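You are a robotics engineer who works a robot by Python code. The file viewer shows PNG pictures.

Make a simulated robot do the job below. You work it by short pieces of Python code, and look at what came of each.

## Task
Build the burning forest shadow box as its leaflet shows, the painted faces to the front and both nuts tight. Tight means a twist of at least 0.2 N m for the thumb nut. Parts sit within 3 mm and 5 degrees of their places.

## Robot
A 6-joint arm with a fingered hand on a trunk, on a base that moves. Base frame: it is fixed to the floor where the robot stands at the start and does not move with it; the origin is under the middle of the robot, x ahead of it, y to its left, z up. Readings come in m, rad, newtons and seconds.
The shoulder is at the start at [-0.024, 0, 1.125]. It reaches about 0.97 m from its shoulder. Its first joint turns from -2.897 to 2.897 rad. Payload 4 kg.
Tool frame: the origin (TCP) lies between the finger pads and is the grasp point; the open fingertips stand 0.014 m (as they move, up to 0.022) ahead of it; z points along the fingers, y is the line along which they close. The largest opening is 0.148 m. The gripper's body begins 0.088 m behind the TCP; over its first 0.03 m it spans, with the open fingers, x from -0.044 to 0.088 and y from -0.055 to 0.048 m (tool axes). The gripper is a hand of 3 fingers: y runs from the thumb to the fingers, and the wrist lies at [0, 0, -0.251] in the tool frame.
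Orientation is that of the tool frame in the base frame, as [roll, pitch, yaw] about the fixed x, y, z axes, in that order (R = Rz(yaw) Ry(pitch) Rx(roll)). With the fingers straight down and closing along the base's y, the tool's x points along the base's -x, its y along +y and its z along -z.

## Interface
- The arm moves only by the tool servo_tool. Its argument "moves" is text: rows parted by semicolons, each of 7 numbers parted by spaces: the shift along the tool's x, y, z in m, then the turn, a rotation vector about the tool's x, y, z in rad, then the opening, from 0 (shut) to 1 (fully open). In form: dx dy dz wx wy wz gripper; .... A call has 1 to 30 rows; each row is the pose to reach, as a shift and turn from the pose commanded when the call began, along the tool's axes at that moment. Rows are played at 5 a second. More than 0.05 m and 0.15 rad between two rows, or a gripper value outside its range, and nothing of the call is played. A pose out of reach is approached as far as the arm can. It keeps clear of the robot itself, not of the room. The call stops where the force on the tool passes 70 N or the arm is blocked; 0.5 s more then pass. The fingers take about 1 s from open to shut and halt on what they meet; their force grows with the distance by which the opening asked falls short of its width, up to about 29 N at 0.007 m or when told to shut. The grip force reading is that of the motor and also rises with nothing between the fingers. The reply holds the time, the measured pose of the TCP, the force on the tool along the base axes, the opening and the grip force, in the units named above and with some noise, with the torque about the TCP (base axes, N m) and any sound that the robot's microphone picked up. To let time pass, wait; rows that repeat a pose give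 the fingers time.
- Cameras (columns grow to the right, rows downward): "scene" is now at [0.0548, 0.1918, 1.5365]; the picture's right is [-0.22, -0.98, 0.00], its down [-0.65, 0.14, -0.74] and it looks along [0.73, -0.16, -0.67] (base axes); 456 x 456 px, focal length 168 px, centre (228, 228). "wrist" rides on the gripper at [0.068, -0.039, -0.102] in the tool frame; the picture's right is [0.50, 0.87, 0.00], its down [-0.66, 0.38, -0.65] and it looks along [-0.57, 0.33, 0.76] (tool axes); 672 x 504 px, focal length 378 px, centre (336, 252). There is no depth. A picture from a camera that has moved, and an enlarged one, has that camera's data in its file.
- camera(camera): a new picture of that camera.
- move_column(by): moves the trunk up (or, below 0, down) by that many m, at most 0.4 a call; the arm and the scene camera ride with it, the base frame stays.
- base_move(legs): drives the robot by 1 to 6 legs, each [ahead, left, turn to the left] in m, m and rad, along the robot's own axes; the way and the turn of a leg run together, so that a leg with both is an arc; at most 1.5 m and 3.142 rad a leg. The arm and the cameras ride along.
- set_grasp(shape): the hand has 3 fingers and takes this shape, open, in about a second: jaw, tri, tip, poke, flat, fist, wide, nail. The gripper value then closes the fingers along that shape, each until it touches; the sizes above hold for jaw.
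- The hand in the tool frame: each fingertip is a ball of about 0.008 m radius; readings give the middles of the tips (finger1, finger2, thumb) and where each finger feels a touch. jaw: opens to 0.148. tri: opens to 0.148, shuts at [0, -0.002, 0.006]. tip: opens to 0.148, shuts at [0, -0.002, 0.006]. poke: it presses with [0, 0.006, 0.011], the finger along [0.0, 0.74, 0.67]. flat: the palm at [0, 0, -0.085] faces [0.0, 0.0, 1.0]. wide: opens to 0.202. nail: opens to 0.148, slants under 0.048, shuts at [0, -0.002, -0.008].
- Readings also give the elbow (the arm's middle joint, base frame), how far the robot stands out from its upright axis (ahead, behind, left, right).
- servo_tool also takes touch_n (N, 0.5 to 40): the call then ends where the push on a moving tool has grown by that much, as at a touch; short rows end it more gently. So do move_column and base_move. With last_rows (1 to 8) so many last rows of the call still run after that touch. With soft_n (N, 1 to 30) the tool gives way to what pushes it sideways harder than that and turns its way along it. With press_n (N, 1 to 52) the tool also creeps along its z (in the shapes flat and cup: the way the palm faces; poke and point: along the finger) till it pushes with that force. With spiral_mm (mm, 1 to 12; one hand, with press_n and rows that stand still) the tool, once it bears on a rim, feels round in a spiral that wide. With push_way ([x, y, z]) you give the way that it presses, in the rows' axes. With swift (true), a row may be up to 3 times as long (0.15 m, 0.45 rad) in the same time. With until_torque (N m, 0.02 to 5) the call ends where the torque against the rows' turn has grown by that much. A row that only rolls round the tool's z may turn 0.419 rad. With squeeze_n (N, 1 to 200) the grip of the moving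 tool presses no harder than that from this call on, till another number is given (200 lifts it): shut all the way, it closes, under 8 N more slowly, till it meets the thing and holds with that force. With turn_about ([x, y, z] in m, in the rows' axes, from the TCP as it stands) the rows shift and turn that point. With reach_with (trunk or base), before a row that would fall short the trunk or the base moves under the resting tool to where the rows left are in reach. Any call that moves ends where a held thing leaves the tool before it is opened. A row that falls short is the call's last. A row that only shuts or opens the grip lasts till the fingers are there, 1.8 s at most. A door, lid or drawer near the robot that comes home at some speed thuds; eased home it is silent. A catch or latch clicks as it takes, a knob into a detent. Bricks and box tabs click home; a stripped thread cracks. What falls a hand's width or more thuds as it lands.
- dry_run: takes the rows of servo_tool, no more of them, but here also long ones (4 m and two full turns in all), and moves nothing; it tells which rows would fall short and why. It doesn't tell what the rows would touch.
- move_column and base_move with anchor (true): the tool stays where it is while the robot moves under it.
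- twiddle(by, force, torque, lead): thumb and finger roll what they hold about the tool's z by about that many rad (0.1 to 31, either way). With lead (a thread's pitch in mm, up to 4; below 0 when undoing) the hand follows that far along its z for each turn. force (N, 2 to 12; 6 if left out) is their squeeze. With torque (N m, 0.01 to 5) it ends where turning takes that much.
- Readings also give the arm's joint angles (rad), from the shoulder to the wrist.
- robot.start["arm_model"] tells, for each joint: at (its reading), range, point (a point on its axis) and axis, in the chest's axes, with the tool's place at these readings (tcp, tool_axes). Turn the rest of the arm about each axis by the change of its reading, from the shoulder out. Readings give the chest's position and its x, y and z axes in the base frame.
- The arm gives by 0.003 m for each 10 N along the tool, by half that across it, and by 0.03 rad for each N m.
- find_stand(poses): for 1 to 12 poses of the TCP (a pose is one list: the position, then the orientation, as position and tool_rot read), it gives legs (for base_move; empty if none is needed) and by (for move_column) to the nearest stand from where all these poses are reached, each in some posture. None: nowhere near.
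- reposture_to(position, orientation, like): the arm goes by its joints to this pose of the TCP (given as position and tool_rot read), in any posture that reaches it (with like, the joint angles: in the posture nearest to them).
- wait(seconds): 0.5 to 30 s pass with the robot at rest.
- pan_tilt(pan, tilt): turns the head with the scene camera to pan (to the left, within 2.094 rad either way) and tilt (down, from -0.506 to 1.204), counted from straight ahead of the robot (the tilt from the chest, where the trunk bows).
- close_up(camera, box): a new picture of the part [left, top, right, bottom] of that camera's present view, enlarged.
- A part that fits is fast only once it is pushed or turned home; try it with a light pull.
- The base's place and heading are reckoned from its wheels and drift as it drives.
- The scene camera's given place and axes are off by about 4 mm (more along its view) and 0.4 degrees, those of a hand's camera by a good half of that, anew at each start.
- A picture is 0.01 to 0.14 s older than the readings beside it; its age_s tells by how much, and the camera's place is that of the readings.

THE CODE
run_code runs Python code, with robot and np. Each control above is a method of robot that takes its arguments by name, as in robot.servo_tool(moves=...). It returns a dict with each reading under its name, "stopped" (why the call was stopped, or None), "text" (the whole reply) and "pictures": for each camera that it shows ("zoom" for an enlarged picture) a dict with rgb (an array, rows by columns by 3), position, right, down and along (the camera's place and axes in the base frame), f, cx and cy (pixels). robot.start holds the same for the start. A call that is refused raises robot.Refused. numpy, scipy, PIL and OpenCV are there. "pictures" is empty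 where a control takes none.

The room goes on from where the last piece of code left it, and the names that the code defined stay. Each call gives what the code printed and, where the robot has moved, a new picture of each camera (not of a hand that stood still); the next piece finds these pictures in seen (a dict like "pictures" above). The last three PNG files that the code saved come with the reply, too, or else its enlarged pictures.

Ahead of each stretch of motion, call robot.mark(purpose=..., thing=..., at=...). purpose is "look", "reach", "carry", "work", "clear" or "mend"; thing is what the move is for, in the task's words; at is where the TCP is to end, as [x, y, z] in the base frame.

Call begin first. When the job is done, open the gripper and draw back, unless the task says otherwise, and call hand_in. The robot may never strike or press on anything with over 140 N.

Request:
begin()

```text
The code runs in /workdir/runs/start0.
clock: 0.0
position: [0.3154, -0.1428, 1.1439]
tool_rot: [3.141, 0.0, -3.139]
wrist_force: [-0.2, -0.6, 0.9]
wrist_torque: [0.0, -0.02, 0.0]
opening: 0.1479
grip_force: 0.0
shape: jaw
fingertips: [[0.0706, 0.0408, 0.0057], [-0.0715, 0.0408, 0.0062], [-0.0004, -0.0809, 0.0063]]
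joint angles: [0.44, -0.126, 0.0, 1.993, 0.061, 1.155, -2.032]
elbow: [0.016, 0.0037, 1.4998]
trunk travel left (down, up): [-0.275, 0.042]
robot x, y, heading: [-0.0017, -0.0027, 0.001]
stands out: [0.398, 0.278, 0.351, 0.26]
chest position: [-0.0548, -0.0002, 1.1287]
chest axes: [[0.9912, 0.0, -0.1322], [0.0, 1.0, 0.0], [0.1322, 0.0, 0.9912]]
head pan, tilt: [-0.216, 0.733]
at 0 s; pictures: scene, wrist
```

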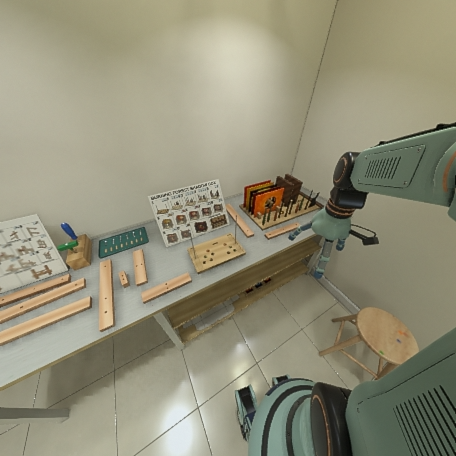

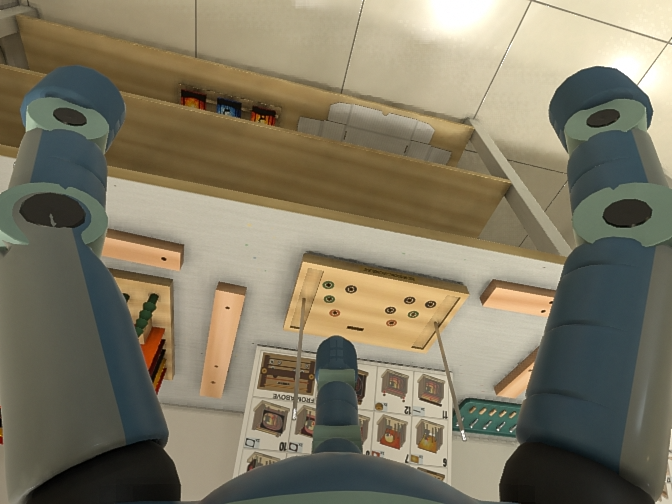

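```python
print(robot.start.keys())
print(robot.start['arm_model'])
r=robot.close_up(camera='scene',box=[148,172,238,262])
print(r['text'])
r=robot.close_up(camera='scene',box=[235,160,335,260])
r=robot.close_up(camera='scene',box=[178,205,258,285])
```

```text
dict_keys(['stopped', 'text', 'clock', 'position', 'tool_rot', 'wrist_force', 'wrist_torque', 'opening', 'grip_force', 'shape', 'fingertips', 'joint angles', 'elbow', 'trunk travel left (down, up)', 'robot x, y, heading', 'stands out', 'chest position', 'chest axes', 'head pan, tilt', 'pictures', 'arm_model'])
{'at': [0.44017, -0.12531, 0.0, 1.99247, 0.06144, 1.15488, -2.03226], 'range': [[-2.86234, 2.86234], [-1.46608, 2.05949], [0.0, 0.0], [0.03491, 2.56563], [-2.86234, 2.86234], [-2.00713, 2.00713], [-3.00197, 3.00197]], 'point': [[0.03, 0.0, -0.1675], [0.03, 0.0, 0.0], [0.0173, 0.006, 0.1114], [0.0218, 0.0039, 0.3762], [0.1275, -0.0459, 0.3803], [0.3309, -0.1417, 0.3116], [0.3401, -0.1417, 0.2423]], 'axis': [[0.0, 0.0, -1.0], [0.4261, 0.9047, 0.0], [0.0, 0.0, 0.0], [0.4261, 0.9047, 0.0], [0.8652, -0.4075, -0.292], [0.4415, 0.8953, 0.0587], [0.1323, -0.0003, -0.9912]], 'slides': [False, False, False, False, False, False, False], 'tcp': [0.364, -0.1418, 0.0632], 'tool_axes': [[-0.9912, 0.0002, -0.1323], [0.0002, 1.0, -0.0002], [0.1323, -0.0003, -0.9912]]}
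5.07 times; it has an f, cx and cy of its own
at 0 s; pictures: 002_zoom.png, 003_zoom.png, 004_zoom.png
```

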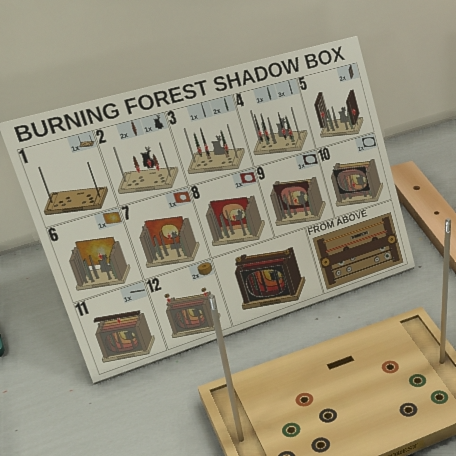

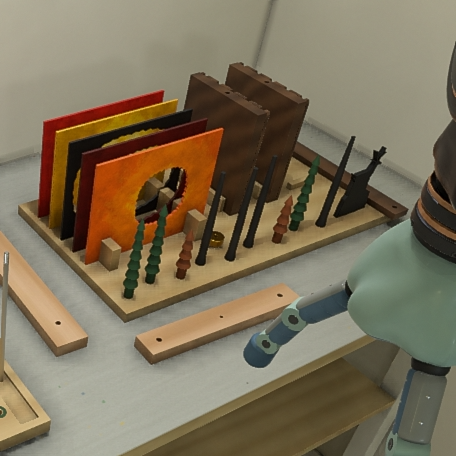

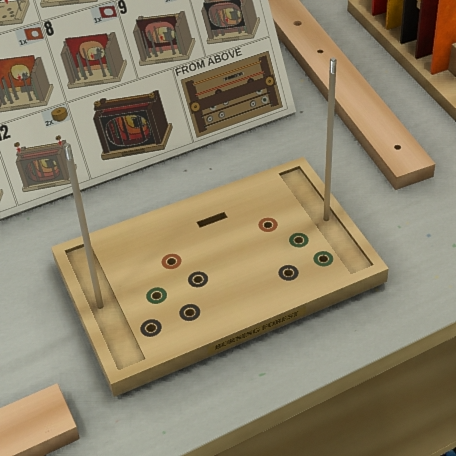

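```python
from PIL import Image
import cv2
def zoom(cam,box,name=None,scale=2,rot=0):
    r=robot.close_up(camera=cam,box=box)
    p=r['pictures']['zoom']
    if name:
        im=Image.fromarray(p['rgb'])
        im=im.resize((int(im.width*scale),int(im.height*scale)),Image.LANCZOS)
        if rot: im=im.rotate(rot,expand=True)
        im.save(name)
    return p
p=zoom('scene',[148,175,224,251],'a.png',2.5)
p=zoom('wrist',[230,335,455,504],'b.png',1.7,180)
p=zoom('wrist',[270,235,490,400],'c.png',1.7,180)
print({k:v for k,v in p.items() if k!='rgb'})
```

```text
{'position': array([ 0.2469, -0.1821,  1.2452]), 'right': array([-5.001e-01,  8.660e-01, -2.000e-04]), 'down': array([0.6552, 0.3786, 0.6538]), 'along': array([ 0.5662,  0.3268, -0.7567]), 'f': 1154.6, 'cx': 201.6, 'cy': 51.9, 'age_s': 0.041}
at 0 s; pictures: a.png, b.png, c.png
```

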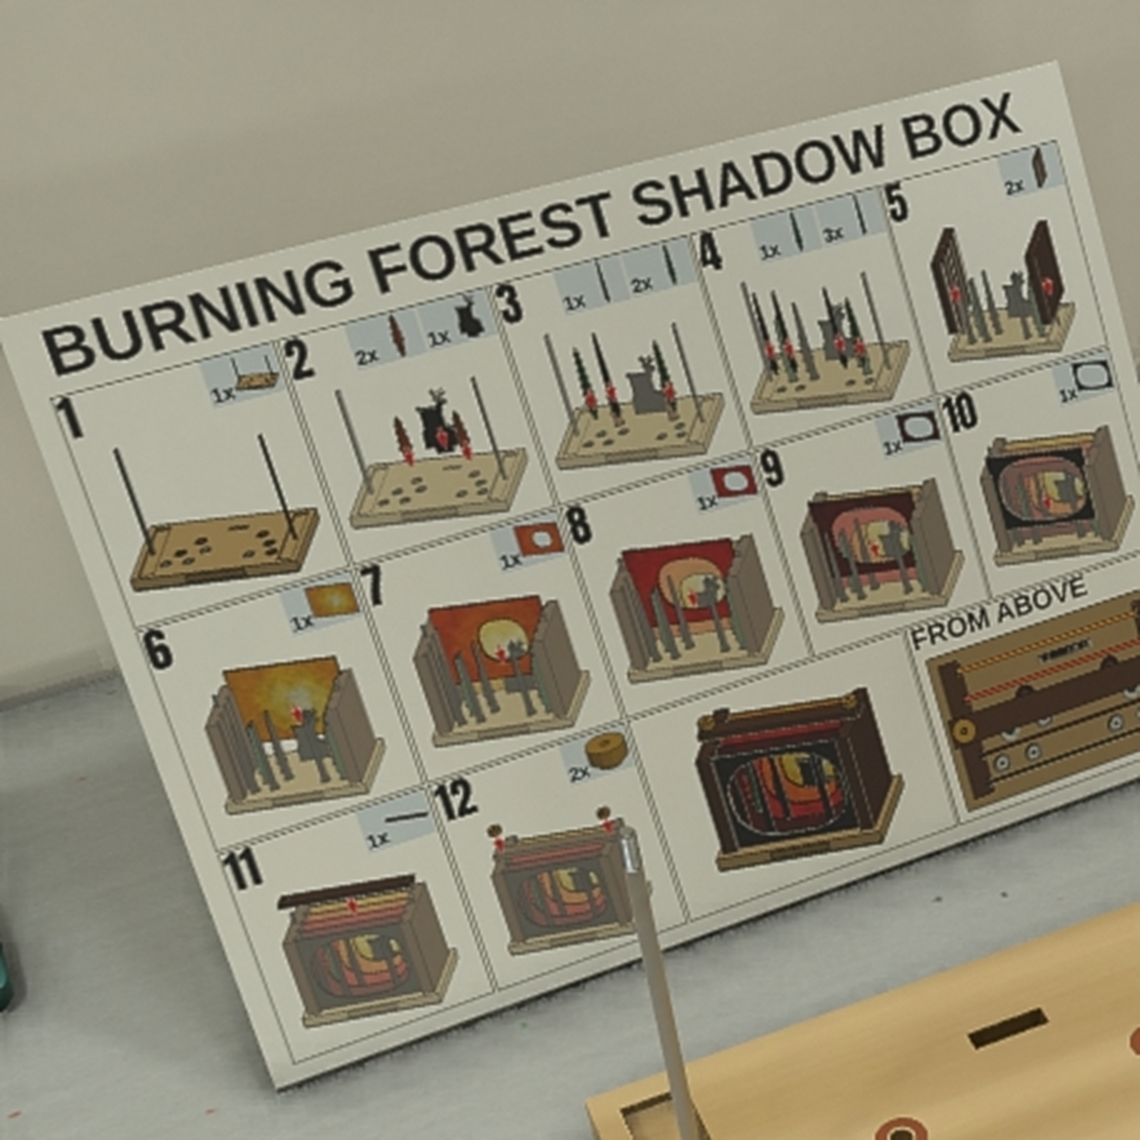

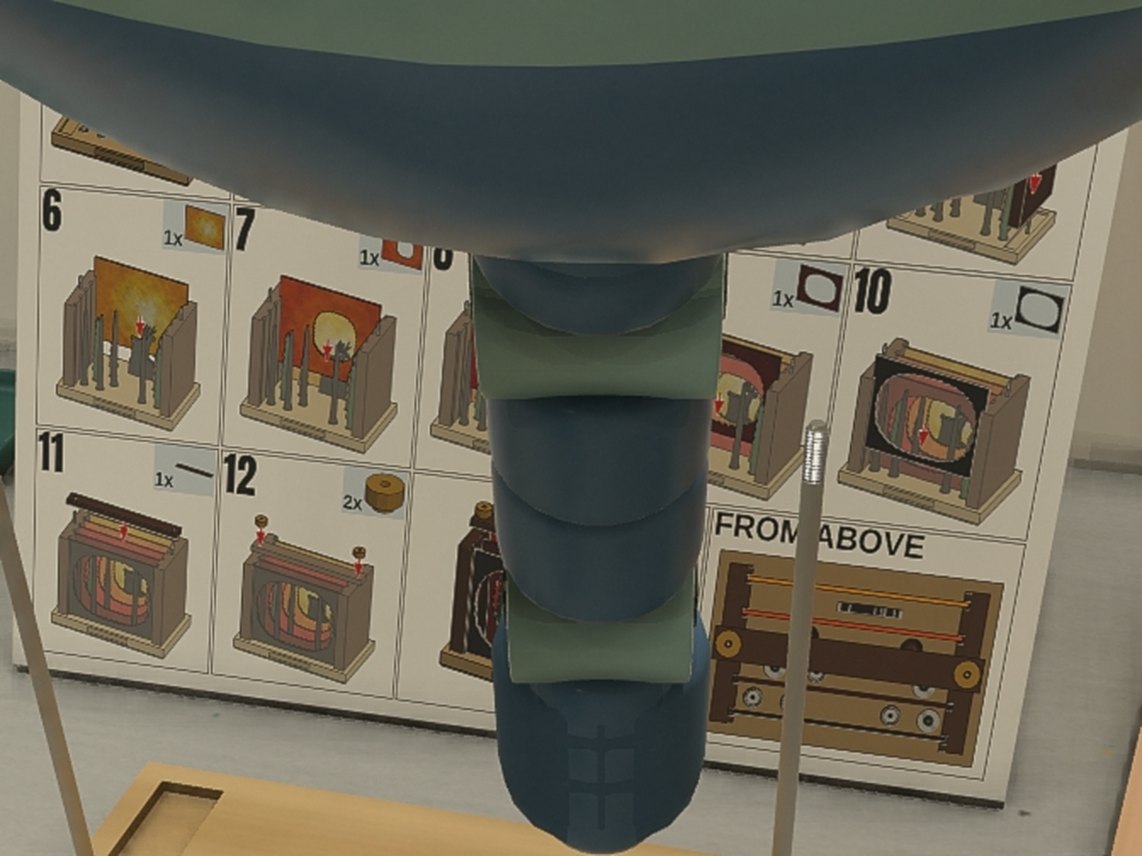

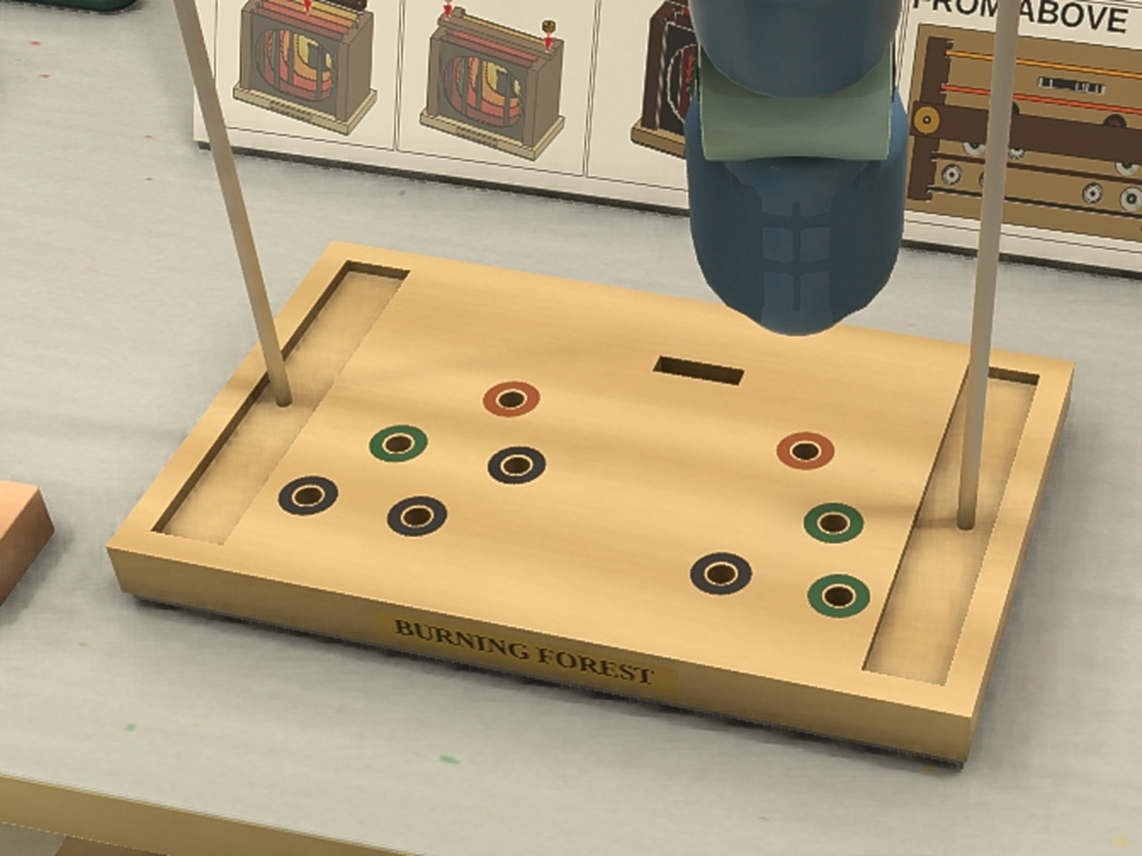

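```python
import time
S0=robot.start['pictures']
for k in S0: print(k,{a:b for a,b in S0[k].items() if a!='rgb'})
def ray(p,u,v):
    d=np.array(p['along'])+(u-p['cx'])/p['f']*np.array(p['right'])+(v-p['cy'])/p['f']*np.array(p['down'])
    return np.array(p['position']),d/np.linalg.norm(d)
def onz(p,u,v,z):
    o,d=ray(p,u,v); return o+d*(z-o[2])/d[2]
def proj(p,X):
    X=np.array(X,float)-np.array(p['position'])
    z=X@np.array(p['along'])
    return np.stack([p['cx']+p['f']*(X@np.array(p['right']))/z,p['cy']+p['f']*(X@np.array(p['down']))/z],-1)
def tri(*obs):
    A=np.zeros((3,3));b=np.zeros(3);rs=[]
    for p,u,v in obs:
        o,d=ray(p,u,v);M=np.eye(3)-np.outer(d,d);A+=M;b+=M@o;rs.append((o,M))
    X=np.linalg.solve(A,b)
    return X,[float(np.linalg.norm(M@(X-o))) for o,M in rs]
def view(cam,box,name,scale=2):
    r=robot.close_up(camera=cam,box=box)
    p=dict(r['pictures']['zoom'])
    im=Image.fromarray(p['rgb'])
    im=im.resize((int(im.width*scale),int(im.height*scale)),Image.LANCZOS)
    im.save(name)
    p['rgb']=np.array(im);p['f']*=scale;p['cx']*=scale;p['cy']*=scale
    return p
sA=view('scene',[176,204,252,280],'a.png',2.5)
sB=view('scene',[236,165,312,241],'b.png',2.5)
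wA=view('wrist',[270,235,490,400],'c.png',1.7)
```

```text
scene {'position': array([0.0548, 0.1918, 1.5365]), 'right': array([-0.2154, -0.9765,  0.    ]), 'down': array([-0.6536,  0.1441, -0.743 ]), 'along': array([ 0.7256, -0.16  , -0.6693]), 'f': 168.1, 'cx': 228.0, 'cy': 228.0, 'age_s': 0.045}
wrist {'position': array([ 0.2469, -0.1821,  1.2452]), 'right': array([-5.001e-01,  8.660e-01, -2.000e-04]), 'down': array([0.6552, 0.3786, 0.6538]), 'along': array([ 0.5662,  0.3268, -0.7567]), 'f': 378.0, 'cx': 336.0, 'cy': 252.0, 'age_s': 0.041}
at 0 s; pictures: a.png, b.png, c.png
```

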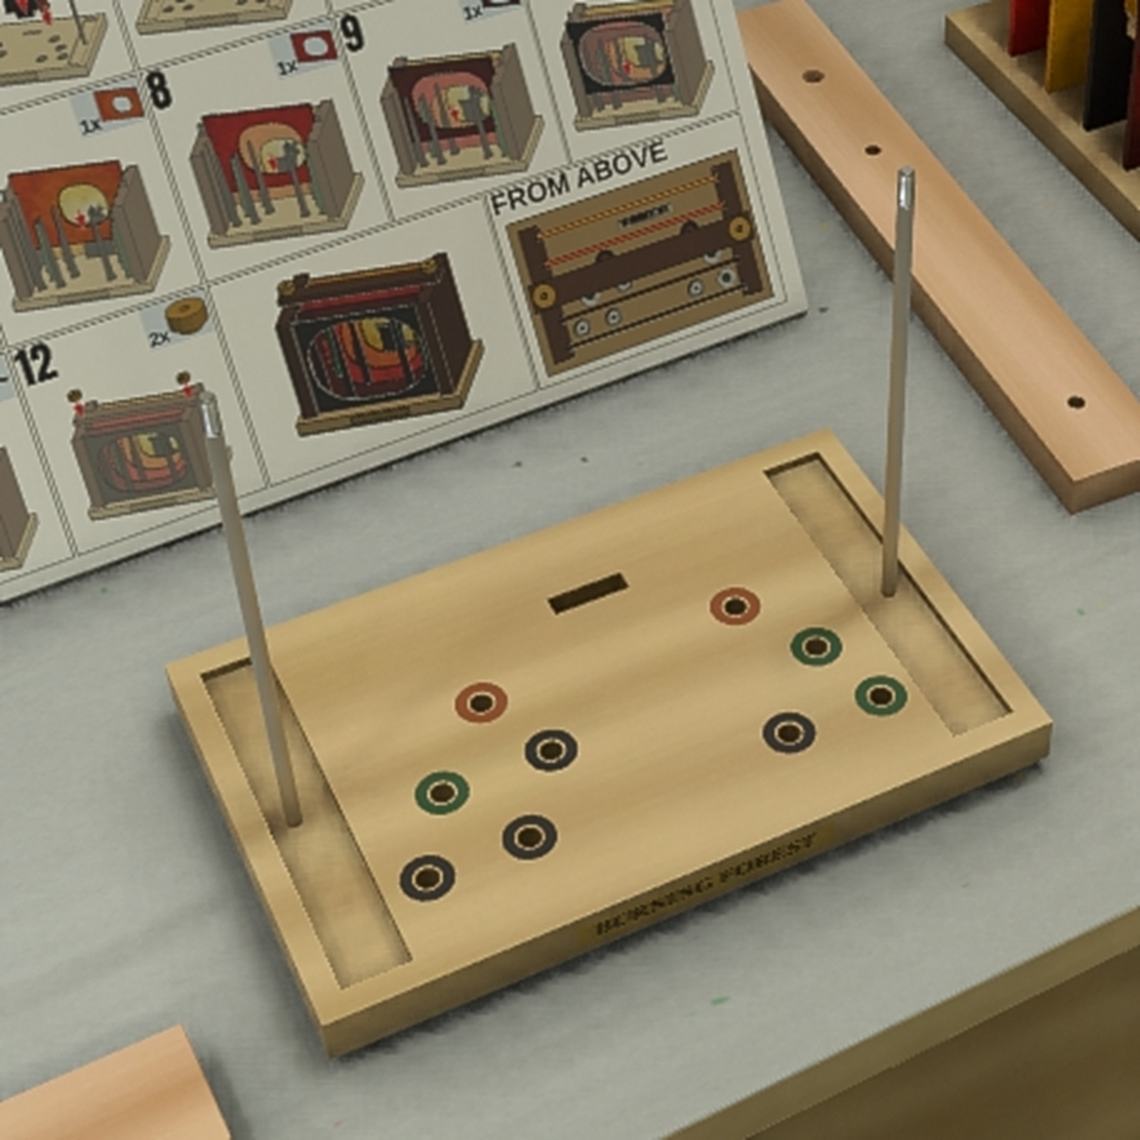

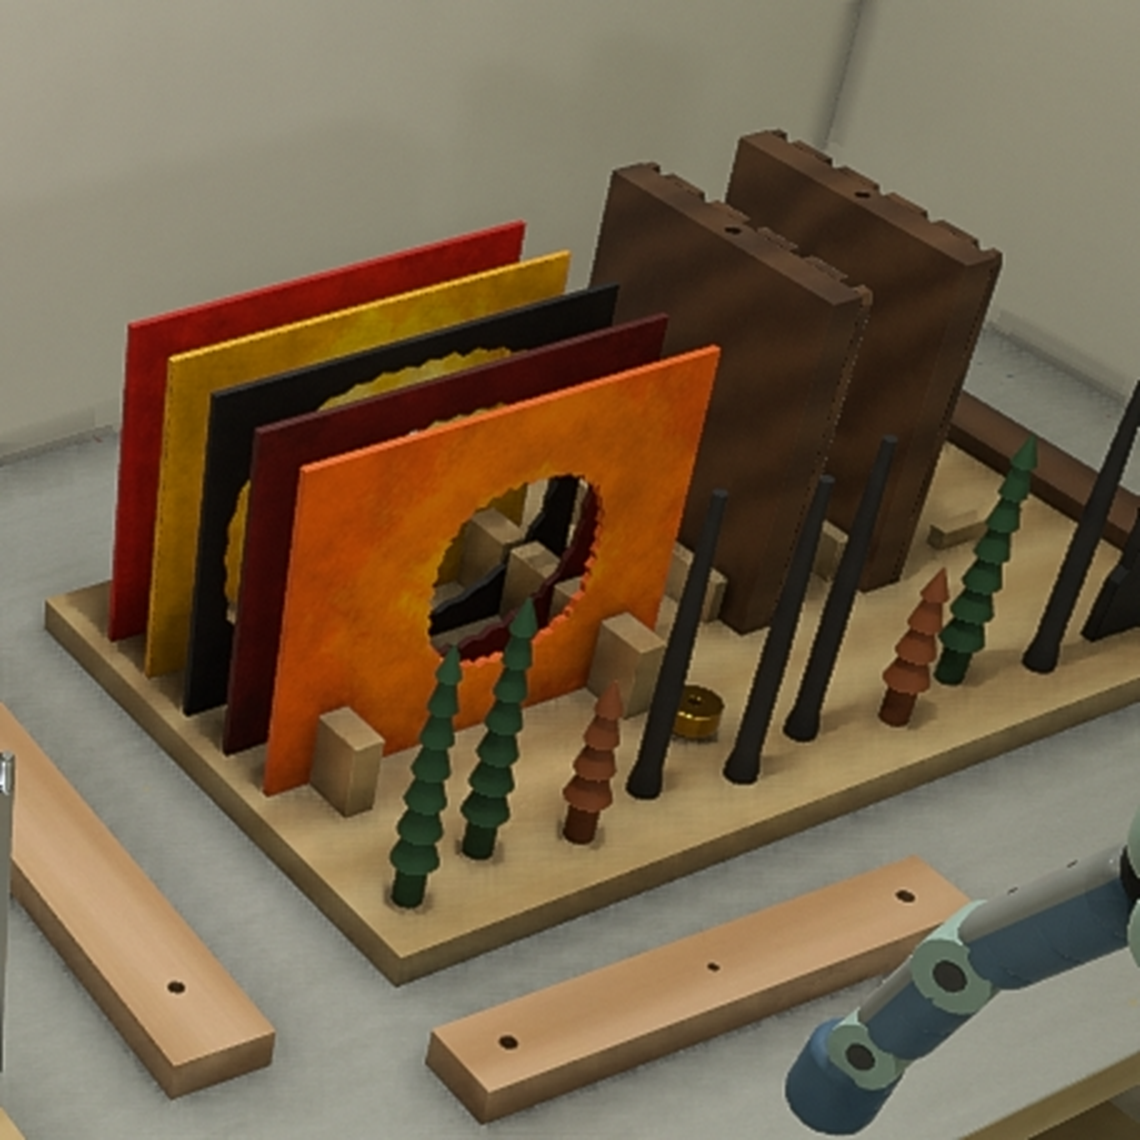

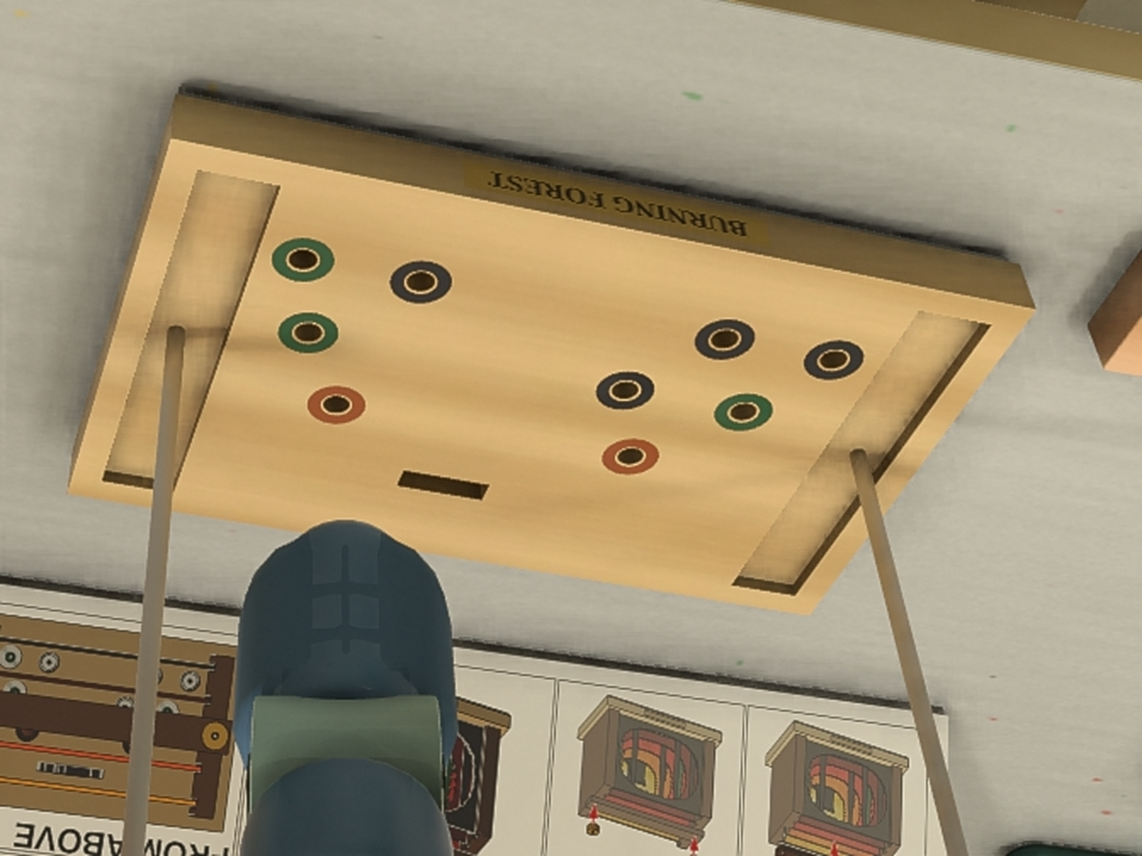

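```python
np.set_printoptions(precision=4,suppress=True,linewidth=160)
pairs={'oL':((481,702),(630,456)),'oR':((735,606),(336,404)),'kM':((551,750),(625,390)),'gML':((442,792),(743,411)),'gMR':((816,646),(308,332)),
'kF1':((427,877),(833,359)),'kF2':((529,836),(724,339)),'kF3':((789,733),(421,281)),'gF':((881,695),(302,259)),
'cFL':((327,1025),(1035,309)),'cFR':((1053,723),(171,139)),'cBR':((828,429),(68,492)),'cBL':((166,665),(812,613)),'bFL':((333,1059),(1020,266)),'bFR':((1046,759),(178,94)),
'rodL':((293,823),(858,455)),'rodR':((888,594),(176,331))}
P0={}
for k,(a,b) in pairs.items():
    X,e=tri((sA,*a),(wA,*b));P0[k]=X;print(k,X,np.round(e,4))
sC=view('scene',[268,165,344,241],'a.png',2.5)
wB=view('wrist',[100,215,300,420],'b.png',1.7)
wC=view('wrist',[240,340,350,440],'c.png',1.7)
```

```text
oL [0.6634 0.1695 0.8224] [0.0043 0.0043]
oR [0.6905 0.069  0.8219] [0.0042 0.0042]
kM [0.6356 0.1477 0.8227] [0.0042 0.0042]
gML [0.625  0.1882 0.8226] [0.0044 0.0044]
gMR [0.6639 0.0435 0.8221] [0.0042 0.0042]
kF1 [0.5894 0.1974 0.8228] [0.0044 0.0044]
kF2 [0.5992 0.1607 0.8228] [0.0043 0.0043]
kF3 [0.6251 0.0623 0.8225] [0.0041 0.0041]
gF [0.6355 0.0254 0.8222] [0.0042 0.0042]
cFL [0.5371 0.2356 0.8245] [0.0039 0.0039]
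cFR [ 0.6097 -0.0326  0.8225] [0.0035 0.0035]
cBR [0.7798 0.012  0.8203] [0.0041 0.0041]
cBL [0.7049 0.2814 0.8232] [0.0049 0.0049]
bFL [0.5369 0.236  0.8054] [0.0037 0.0037]
bFR [ 0.61   -0.0316  0.8018] [0.0036 0.0036]
rodL [0.6274 0.241  0.8176] [0.0037 0.0037]
rodR [0.6899 0.009  0.8161] [0.0036 0.0036]
at 0 s; pictures: a.png, b.png, c.png
```

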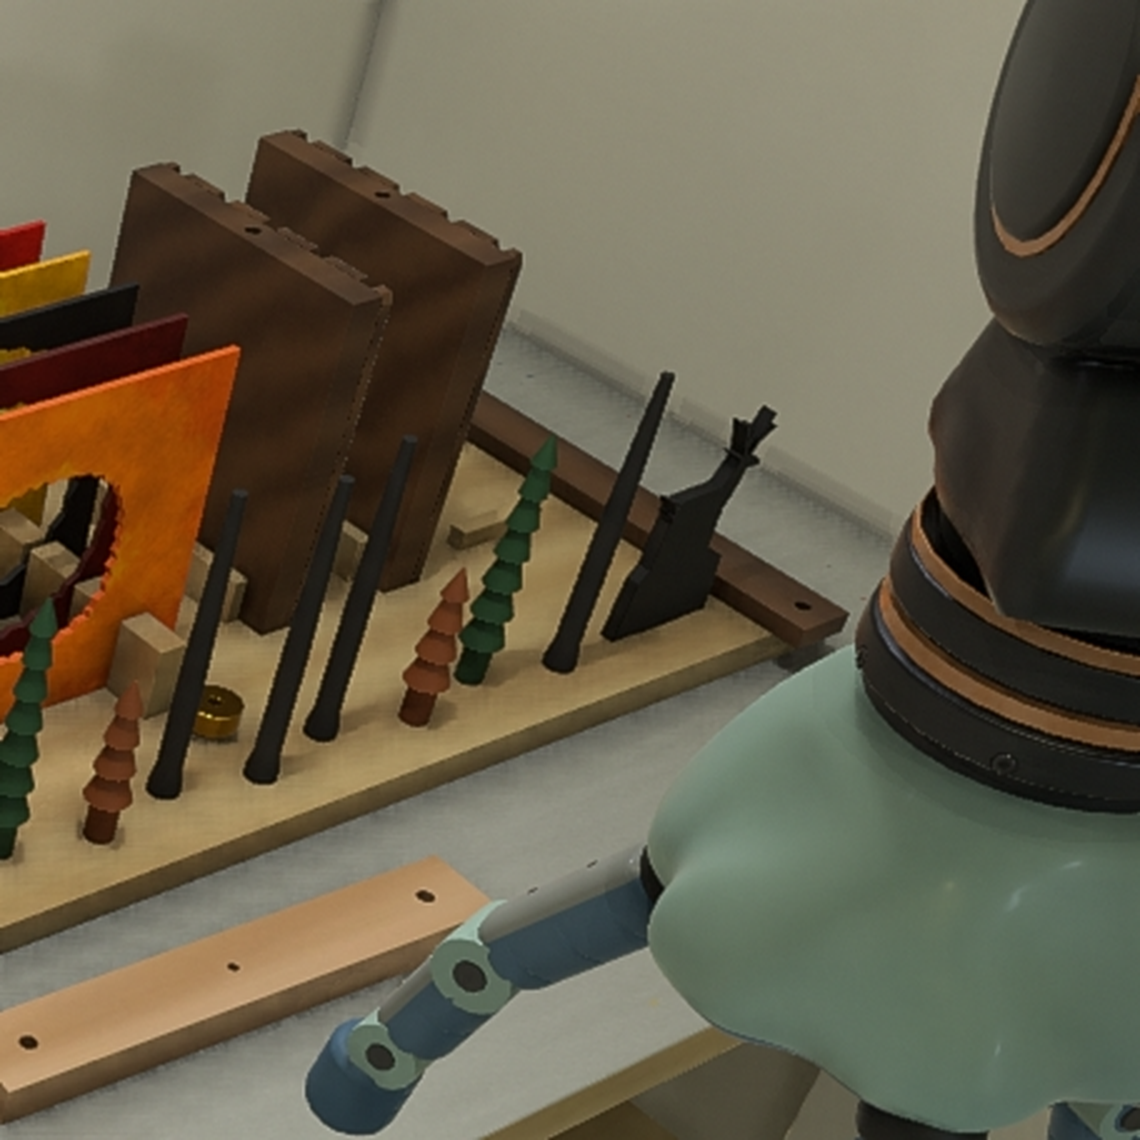

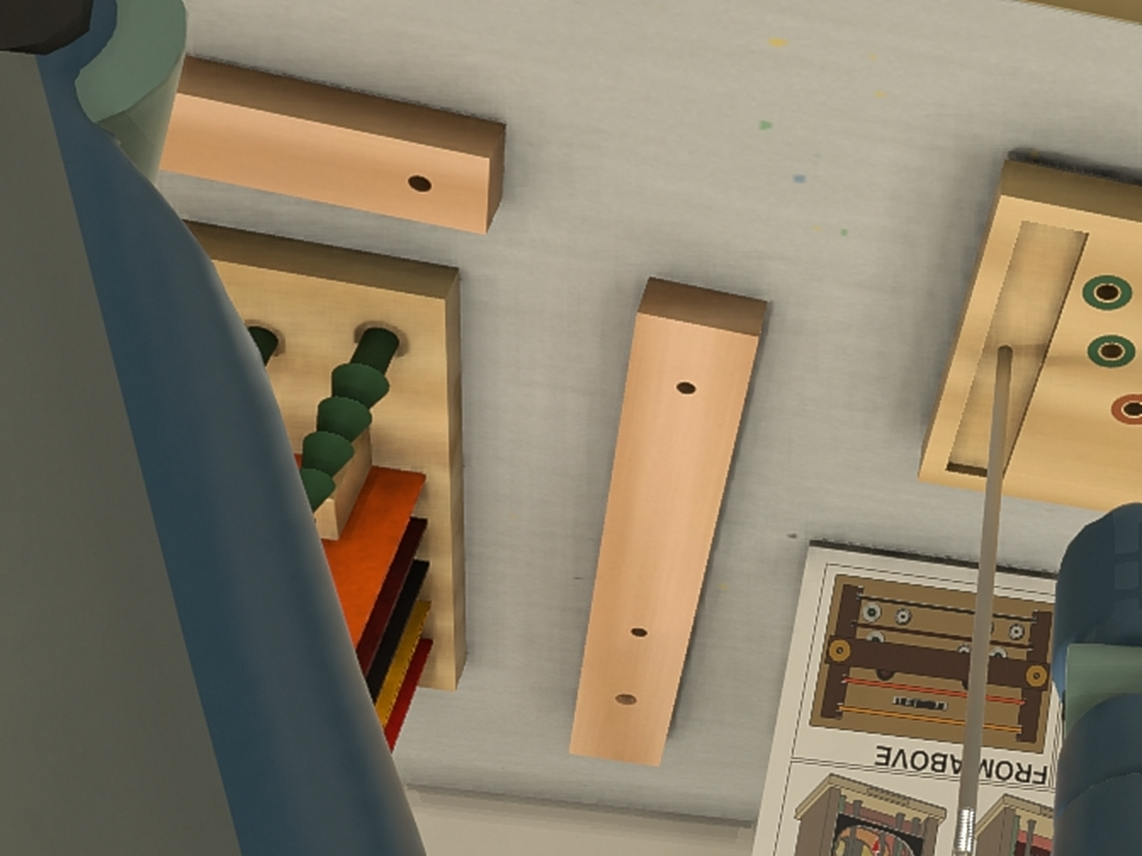

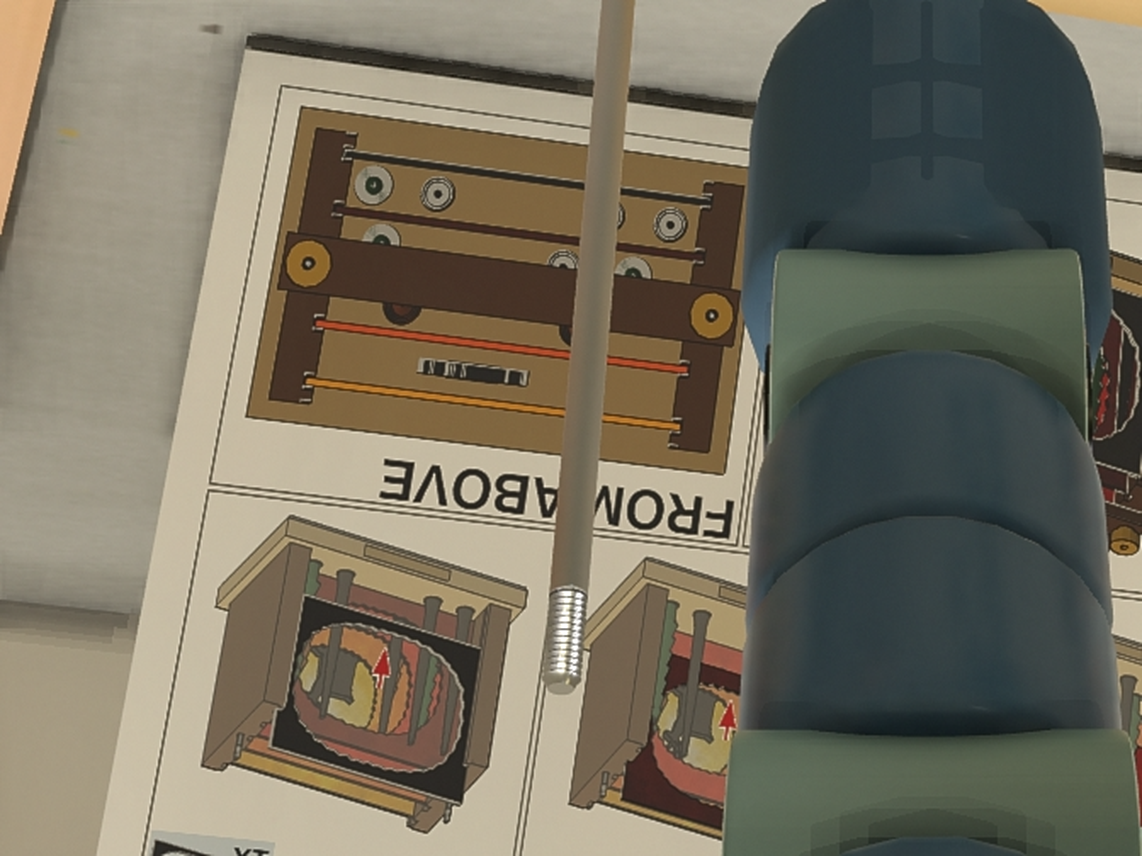

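```python
sF=view('scene',[0,0,456,456],'a.png',2.5)
zt=0.802
print('tray FL',onz(sB,398,958,zt+0.012),'BL',onz(sB,45,600,zt+.012),'FLb',onz(sB,398,985,zt))
print('tray FR',onz(sC,790,640,zt+.012))
for n,(u,v) in dict(g1=(408,897),g2=(478,850),o1=(580,835),k1=(644,787),k2=(741,772),k3=(802,730),o2=(895,716),g3=(950,675),k4=(1040,661),nut=(697,722),orL=(263,796),dkL=(223,754),bkL=(184,714),yeL=(146,677),reL=(108,640),w1=(740,634),w2=(862,592)).items():
    print(n,onz(sB,u,v,zt+0.012))
print('deer',onz(sC,610,640,zt+.012),onz(sC,703,606,zt+.012))
print('barhole',onz(sC,802,605,zt+.03))
print('wall R',onz(sC,515,325,zt),onz(sC,880,535,zt))
print('wall back',onz(sB,0,462,zt),onz(sB,110,432,zt))
print('table edge',onz(sA,665,1138,zt),onz(sA,1139,905,zt),onz(sC,490,1138,zt),onz(sC,712,1027,zt))
print('leaflet',onz(sA,0,603,zt),onz(sA,806,312,zt))
sD=view('scene',[228,228,456,456],'b.png',2.5)
```

```text
tray FL [ 0.7825 -0.1945  0.814 ] BL [ 1.0743 -0.1183  0.814 ] FLb [ 0.7784 -0.1946  0.802 ]
tray FR [ 0.9101 -0.7007  0.814 ]
g1 [ 0.819  -0.2132  0.814 ]
g2 [ 0.8425 -0.2555  0.814 ]
o1 [ 0.8424 -0.3044  0.814 ]
k1 [ 0.8684 -0.3476  0.814 ]
k2 [ 0.8691 -0.3964  0.814 ]
k3 [ 0.8925 -0.4394  0.814 ]
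o2 [ 0.8931 -0.488   0.814 ]
g3 [ 0.9175 -0.5308  0.814 ]
k4 [ 0.9186 -0.5799  0.814 ]
nut [ 0.909  -0.3938  0.814 ]
orL [ 0.8999 -0.1743  0.814 ]
dkL [ 0.9338 -0.1662  0.814 ]
bkL [ 0.9675 -0.1578  0.814 ]
yeL [ 1.0001 -0.1489  0.814 ]
reL [ 1.0339 -0.1396  0.814 ]
w1 [ 0.9713 -0.4472  0.814 ]
w2 [ 0.992  -0.5246  0.814 ]
deer [ 0.9293 -0.6138  0.814 ] [ 0.9458 -0.6762  0.814 ]
barhole [ 0.9139 -0.7025  0.832 ]
wall R [ 1.2489 -0.7551  0.802 ] [ 0.9995 -0.8215  0.802 ]
wall back [ 1.2264 -0.1345  0.802 ] [ 1.2441 -0.2029  0.802 ]
table edge [0.4911 0.1338 0.802 ] [ 0.5448 -0.0453  0.802 ] [ 0.6439 -0.3859  0.802 ] [ 0.6821 -0.5109  0.802 ]
leaflet [0.7777 0.3464 0.802 ] [ 0.8797 -0.0019  0.802 ]
at 0 s; pictures: a.png, b.png
```

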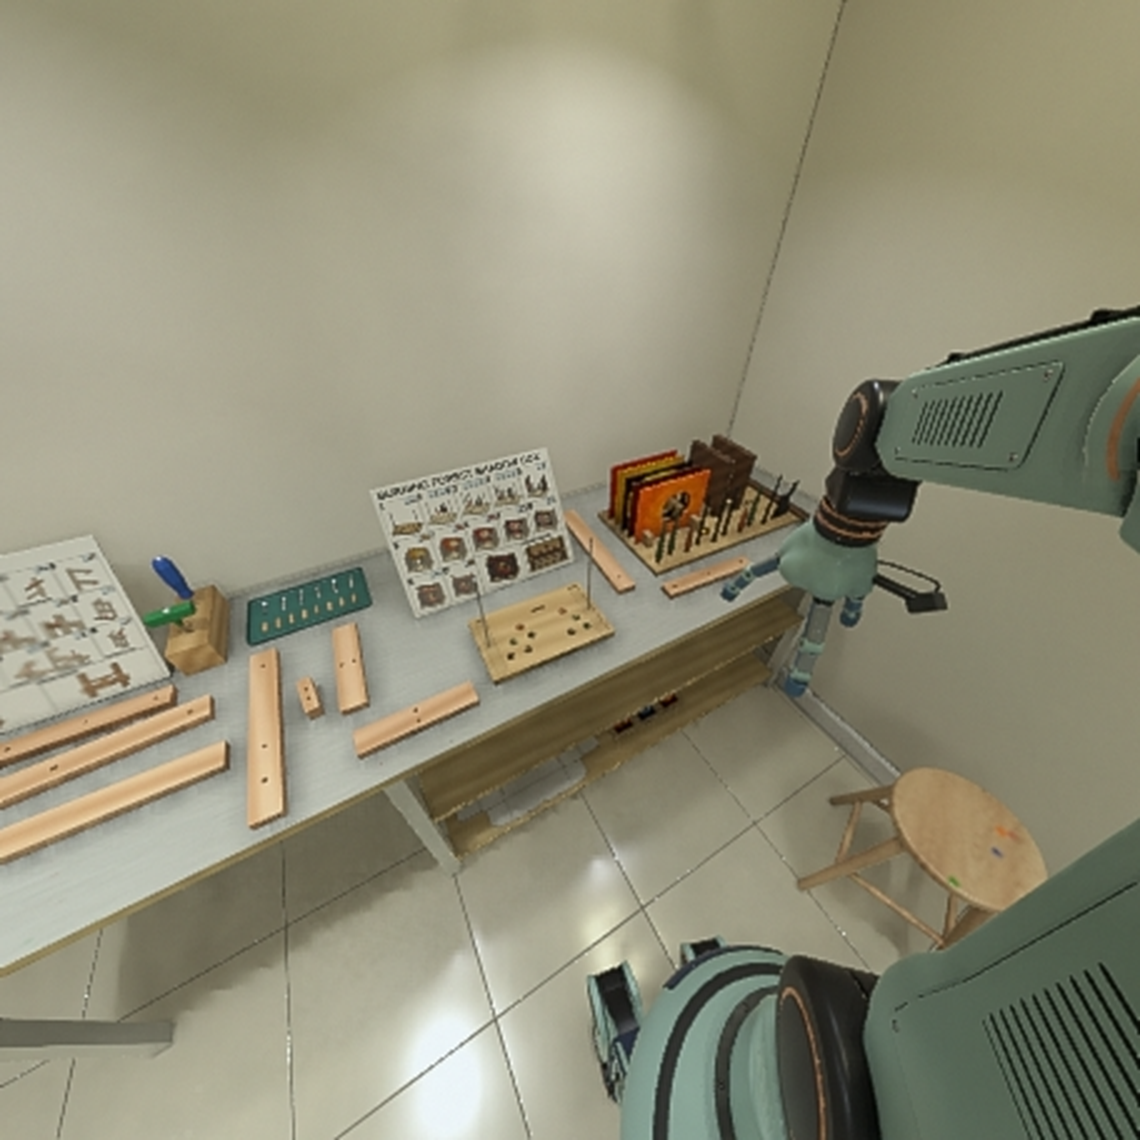

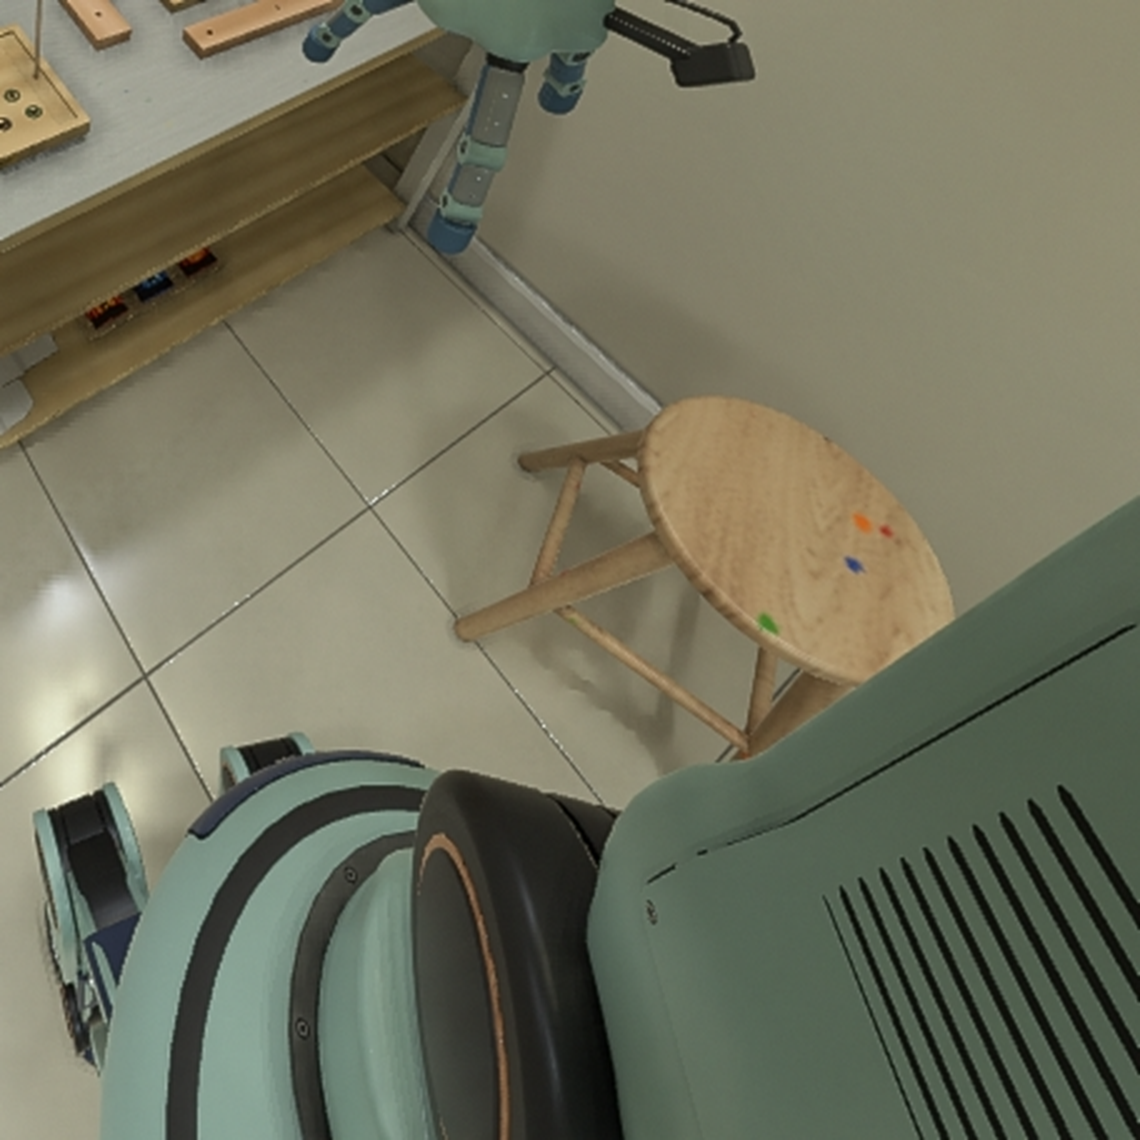

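```python
from scipy.spatial.transform import Rotation as Rot
th=np.radians(15.0)
Rw=Rot.from_euler('z',th).as_matrix()
W=lambda X:Rw.T@np.array(X,float)
print('stool feet',W(onz(sD,462,632,0)),W(onz(sD,525,463,0)))
for z in (0.45,0.6):
    print('seat',z,[W(onz(sD,u,v,z)) for u,v in [(645,470),(700,398),(950,600),(850,683),(740,625)]])
for z in (0.1,0.2,0.3): print('wheel',z,onz(sD,75,790,z),onz(sD,265,735,z),onz(sD,40,900,z))
print('leg',W(onz(sF,455,875,0)),W(onz(sD,395,230,0)))
print('shelf low',[W(onz(sD,0,448,z)) for z in (0.1,0.15,0.2)])
print('shelf hi',[W(onz(sD,0,358,z)) for z in (0.4,0.45,0.5)])
def pose(Xw,yaw=0):
    return list(Rw@np.array(Xw))+[np.pi,0,np.pi+th+yaw]
for nm,ps in dict(base=[pose([0.67,0.07,1.17]),pose([0.67,-0.17,1.17]),pose([0.72,-0.05,0.88])],
   trees=[pose([0.67,0.04,0.95]),pose([0.74,-0.87,0.9]),pose([0.74,-0.87,1.05])],
   panel=[pose([0.97,-0.51,0.96]),pose([0.97,-0.51,1.14])],
   allp=[pose([0.97,-0.51,0.96]),pose([0.97,-0.51,1.14]),pose([0.67,0.07,1.17]),pose([0.74,-0.87,0.9])]).items():
    r=robot.find_stand(poses=ps);print(nm,r['text'])
```

```text
stool feet [ 0.0519 -0.5775  0.    ] [ 0.1658 -0.8643  0.    ]
seat 0.45 [array([ 0.0762, -0.6812,  0.45  ]), array([ 0.0966, -0.8243,  0.45  ]), array([-0.1559, -0.8481,  0.45  ]), array([-0.1443, -0.6732,  0.45  ]), array([-0.0646, -0.6243,  0.45  ])]
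seat 0.6 [array([ 0.0798, -0.5636,  0.6   ]), array([ 0.0974, -0.6868,  0.6   ]), array([-0.1202, -0.7074,  0.6   ]), array([-0.1102, -0.5567,  0.6   ]), array([-0.0415, -0.5145,  0.6   ])]
wheel 0.1 [0.1515 0.0745 0.1   ] [ 0.1486 -0.1805  0.1   ] [0.07   0.1406 0.1   ]
wheel 0.2 [0.1448 0.0827 0.2   ] [ 0.1421 -0.1546  0.2   ] [0.0689 0.1442 0.2   ]
wheel 0.3 [0.138  0.0908 0.3   ] [ 0.1355 -0.1287  0.3   ] [0.0679 0.1478 0.3   ]
leg [0.5532 0.3291 0.    ] [ 0.5962 -1.0175  0.    ]
shelf low [array([ 0.5649, -0.0689,  0.1   ]), array([ 0.5488, -0.0606,  0.15  ]), array([ 0.5327, -0.0522,  0.2   ])]
shelf hi [array([ 0.5712, -0.0722,  0.4   ]), array([ 0.5505, -0.0615,  0.45  ]), array([ 0.5299, -0.0508,  0.5   ])]
base legs: [[0.225, 0.0, 0.0]]
by: 0.0
trees legs: [[0.375, -0.3, 0.0], [0.0, 0.0, 1.047]]
by: 0.0
panel legs: None
by: None
allp legs: None
by: None
at 0 s; pictures: scene, wrist
```

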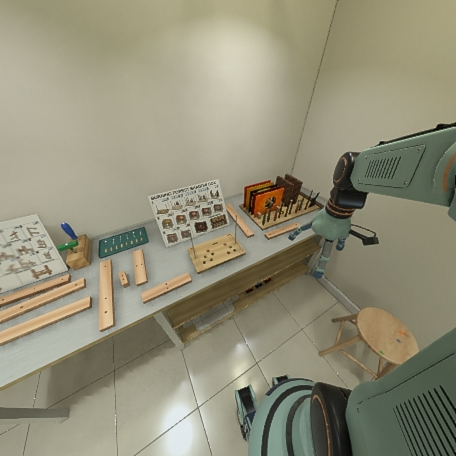

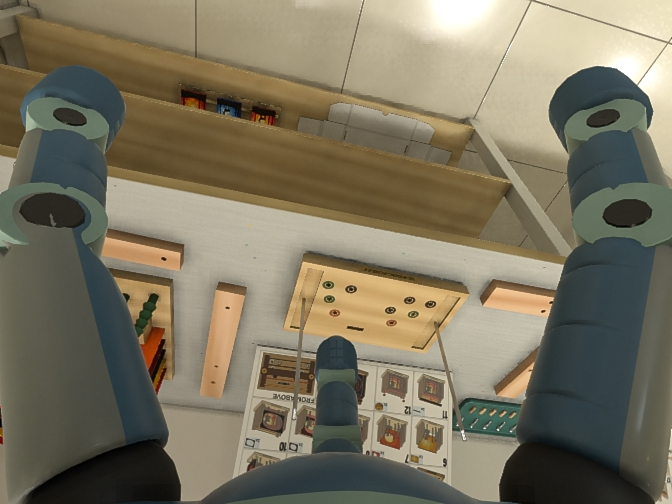

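```python
robot.mark(purpose='look',thing='floor between stool and table',at=[0.3154,-0.1428,1.1439])
r=robot.pan_tilt(pan=-0.5,tilt=1.2)
print(r['text'])
sF2=view('scene',[0,0,456,456],'a.png',2.5)
```

```text
clock: 1.3
position: [0.3155, -0.1428, 1.1439]
tool_rot: [3.141, 0.0, -3.139]
wrist_force: [-0.2, 0.2, -1.2]
wrist_torque: [0.03, -0.01, 0.0]
opening: 0.1479
grip_force: 0.2
shape: jaw
fingertips: [[0.0706, 0.0408, 0.0057], [-0.0715, 0.0408, 0.0062], [-0.0004, -0.0809, 0.0063]]
joint angles: [0.44, -0.126, 0.0, 1.993, 0.061, 1.155, -2.032]
elbow: [0.016, 0.0037, 1.4998]
trunk travel left (down, up): [-0.275, 0.042]
robot x, y, heading: [-0.0017, -0.0027, 0.001]
stands out: [0.398, 0.278, 0.345, 0.26]
chest position: [-0.0548, -0.0002, 1.1287]
chest axes: [[0.9912, 0.0, -0.1322], [0.0, 1.0, 0.0], [0.1322, 0.0, 0.9912]]
head pan, tilt: [-0.499, 1.201]
at 1 s; pictures: scene, wrist, a.png
```

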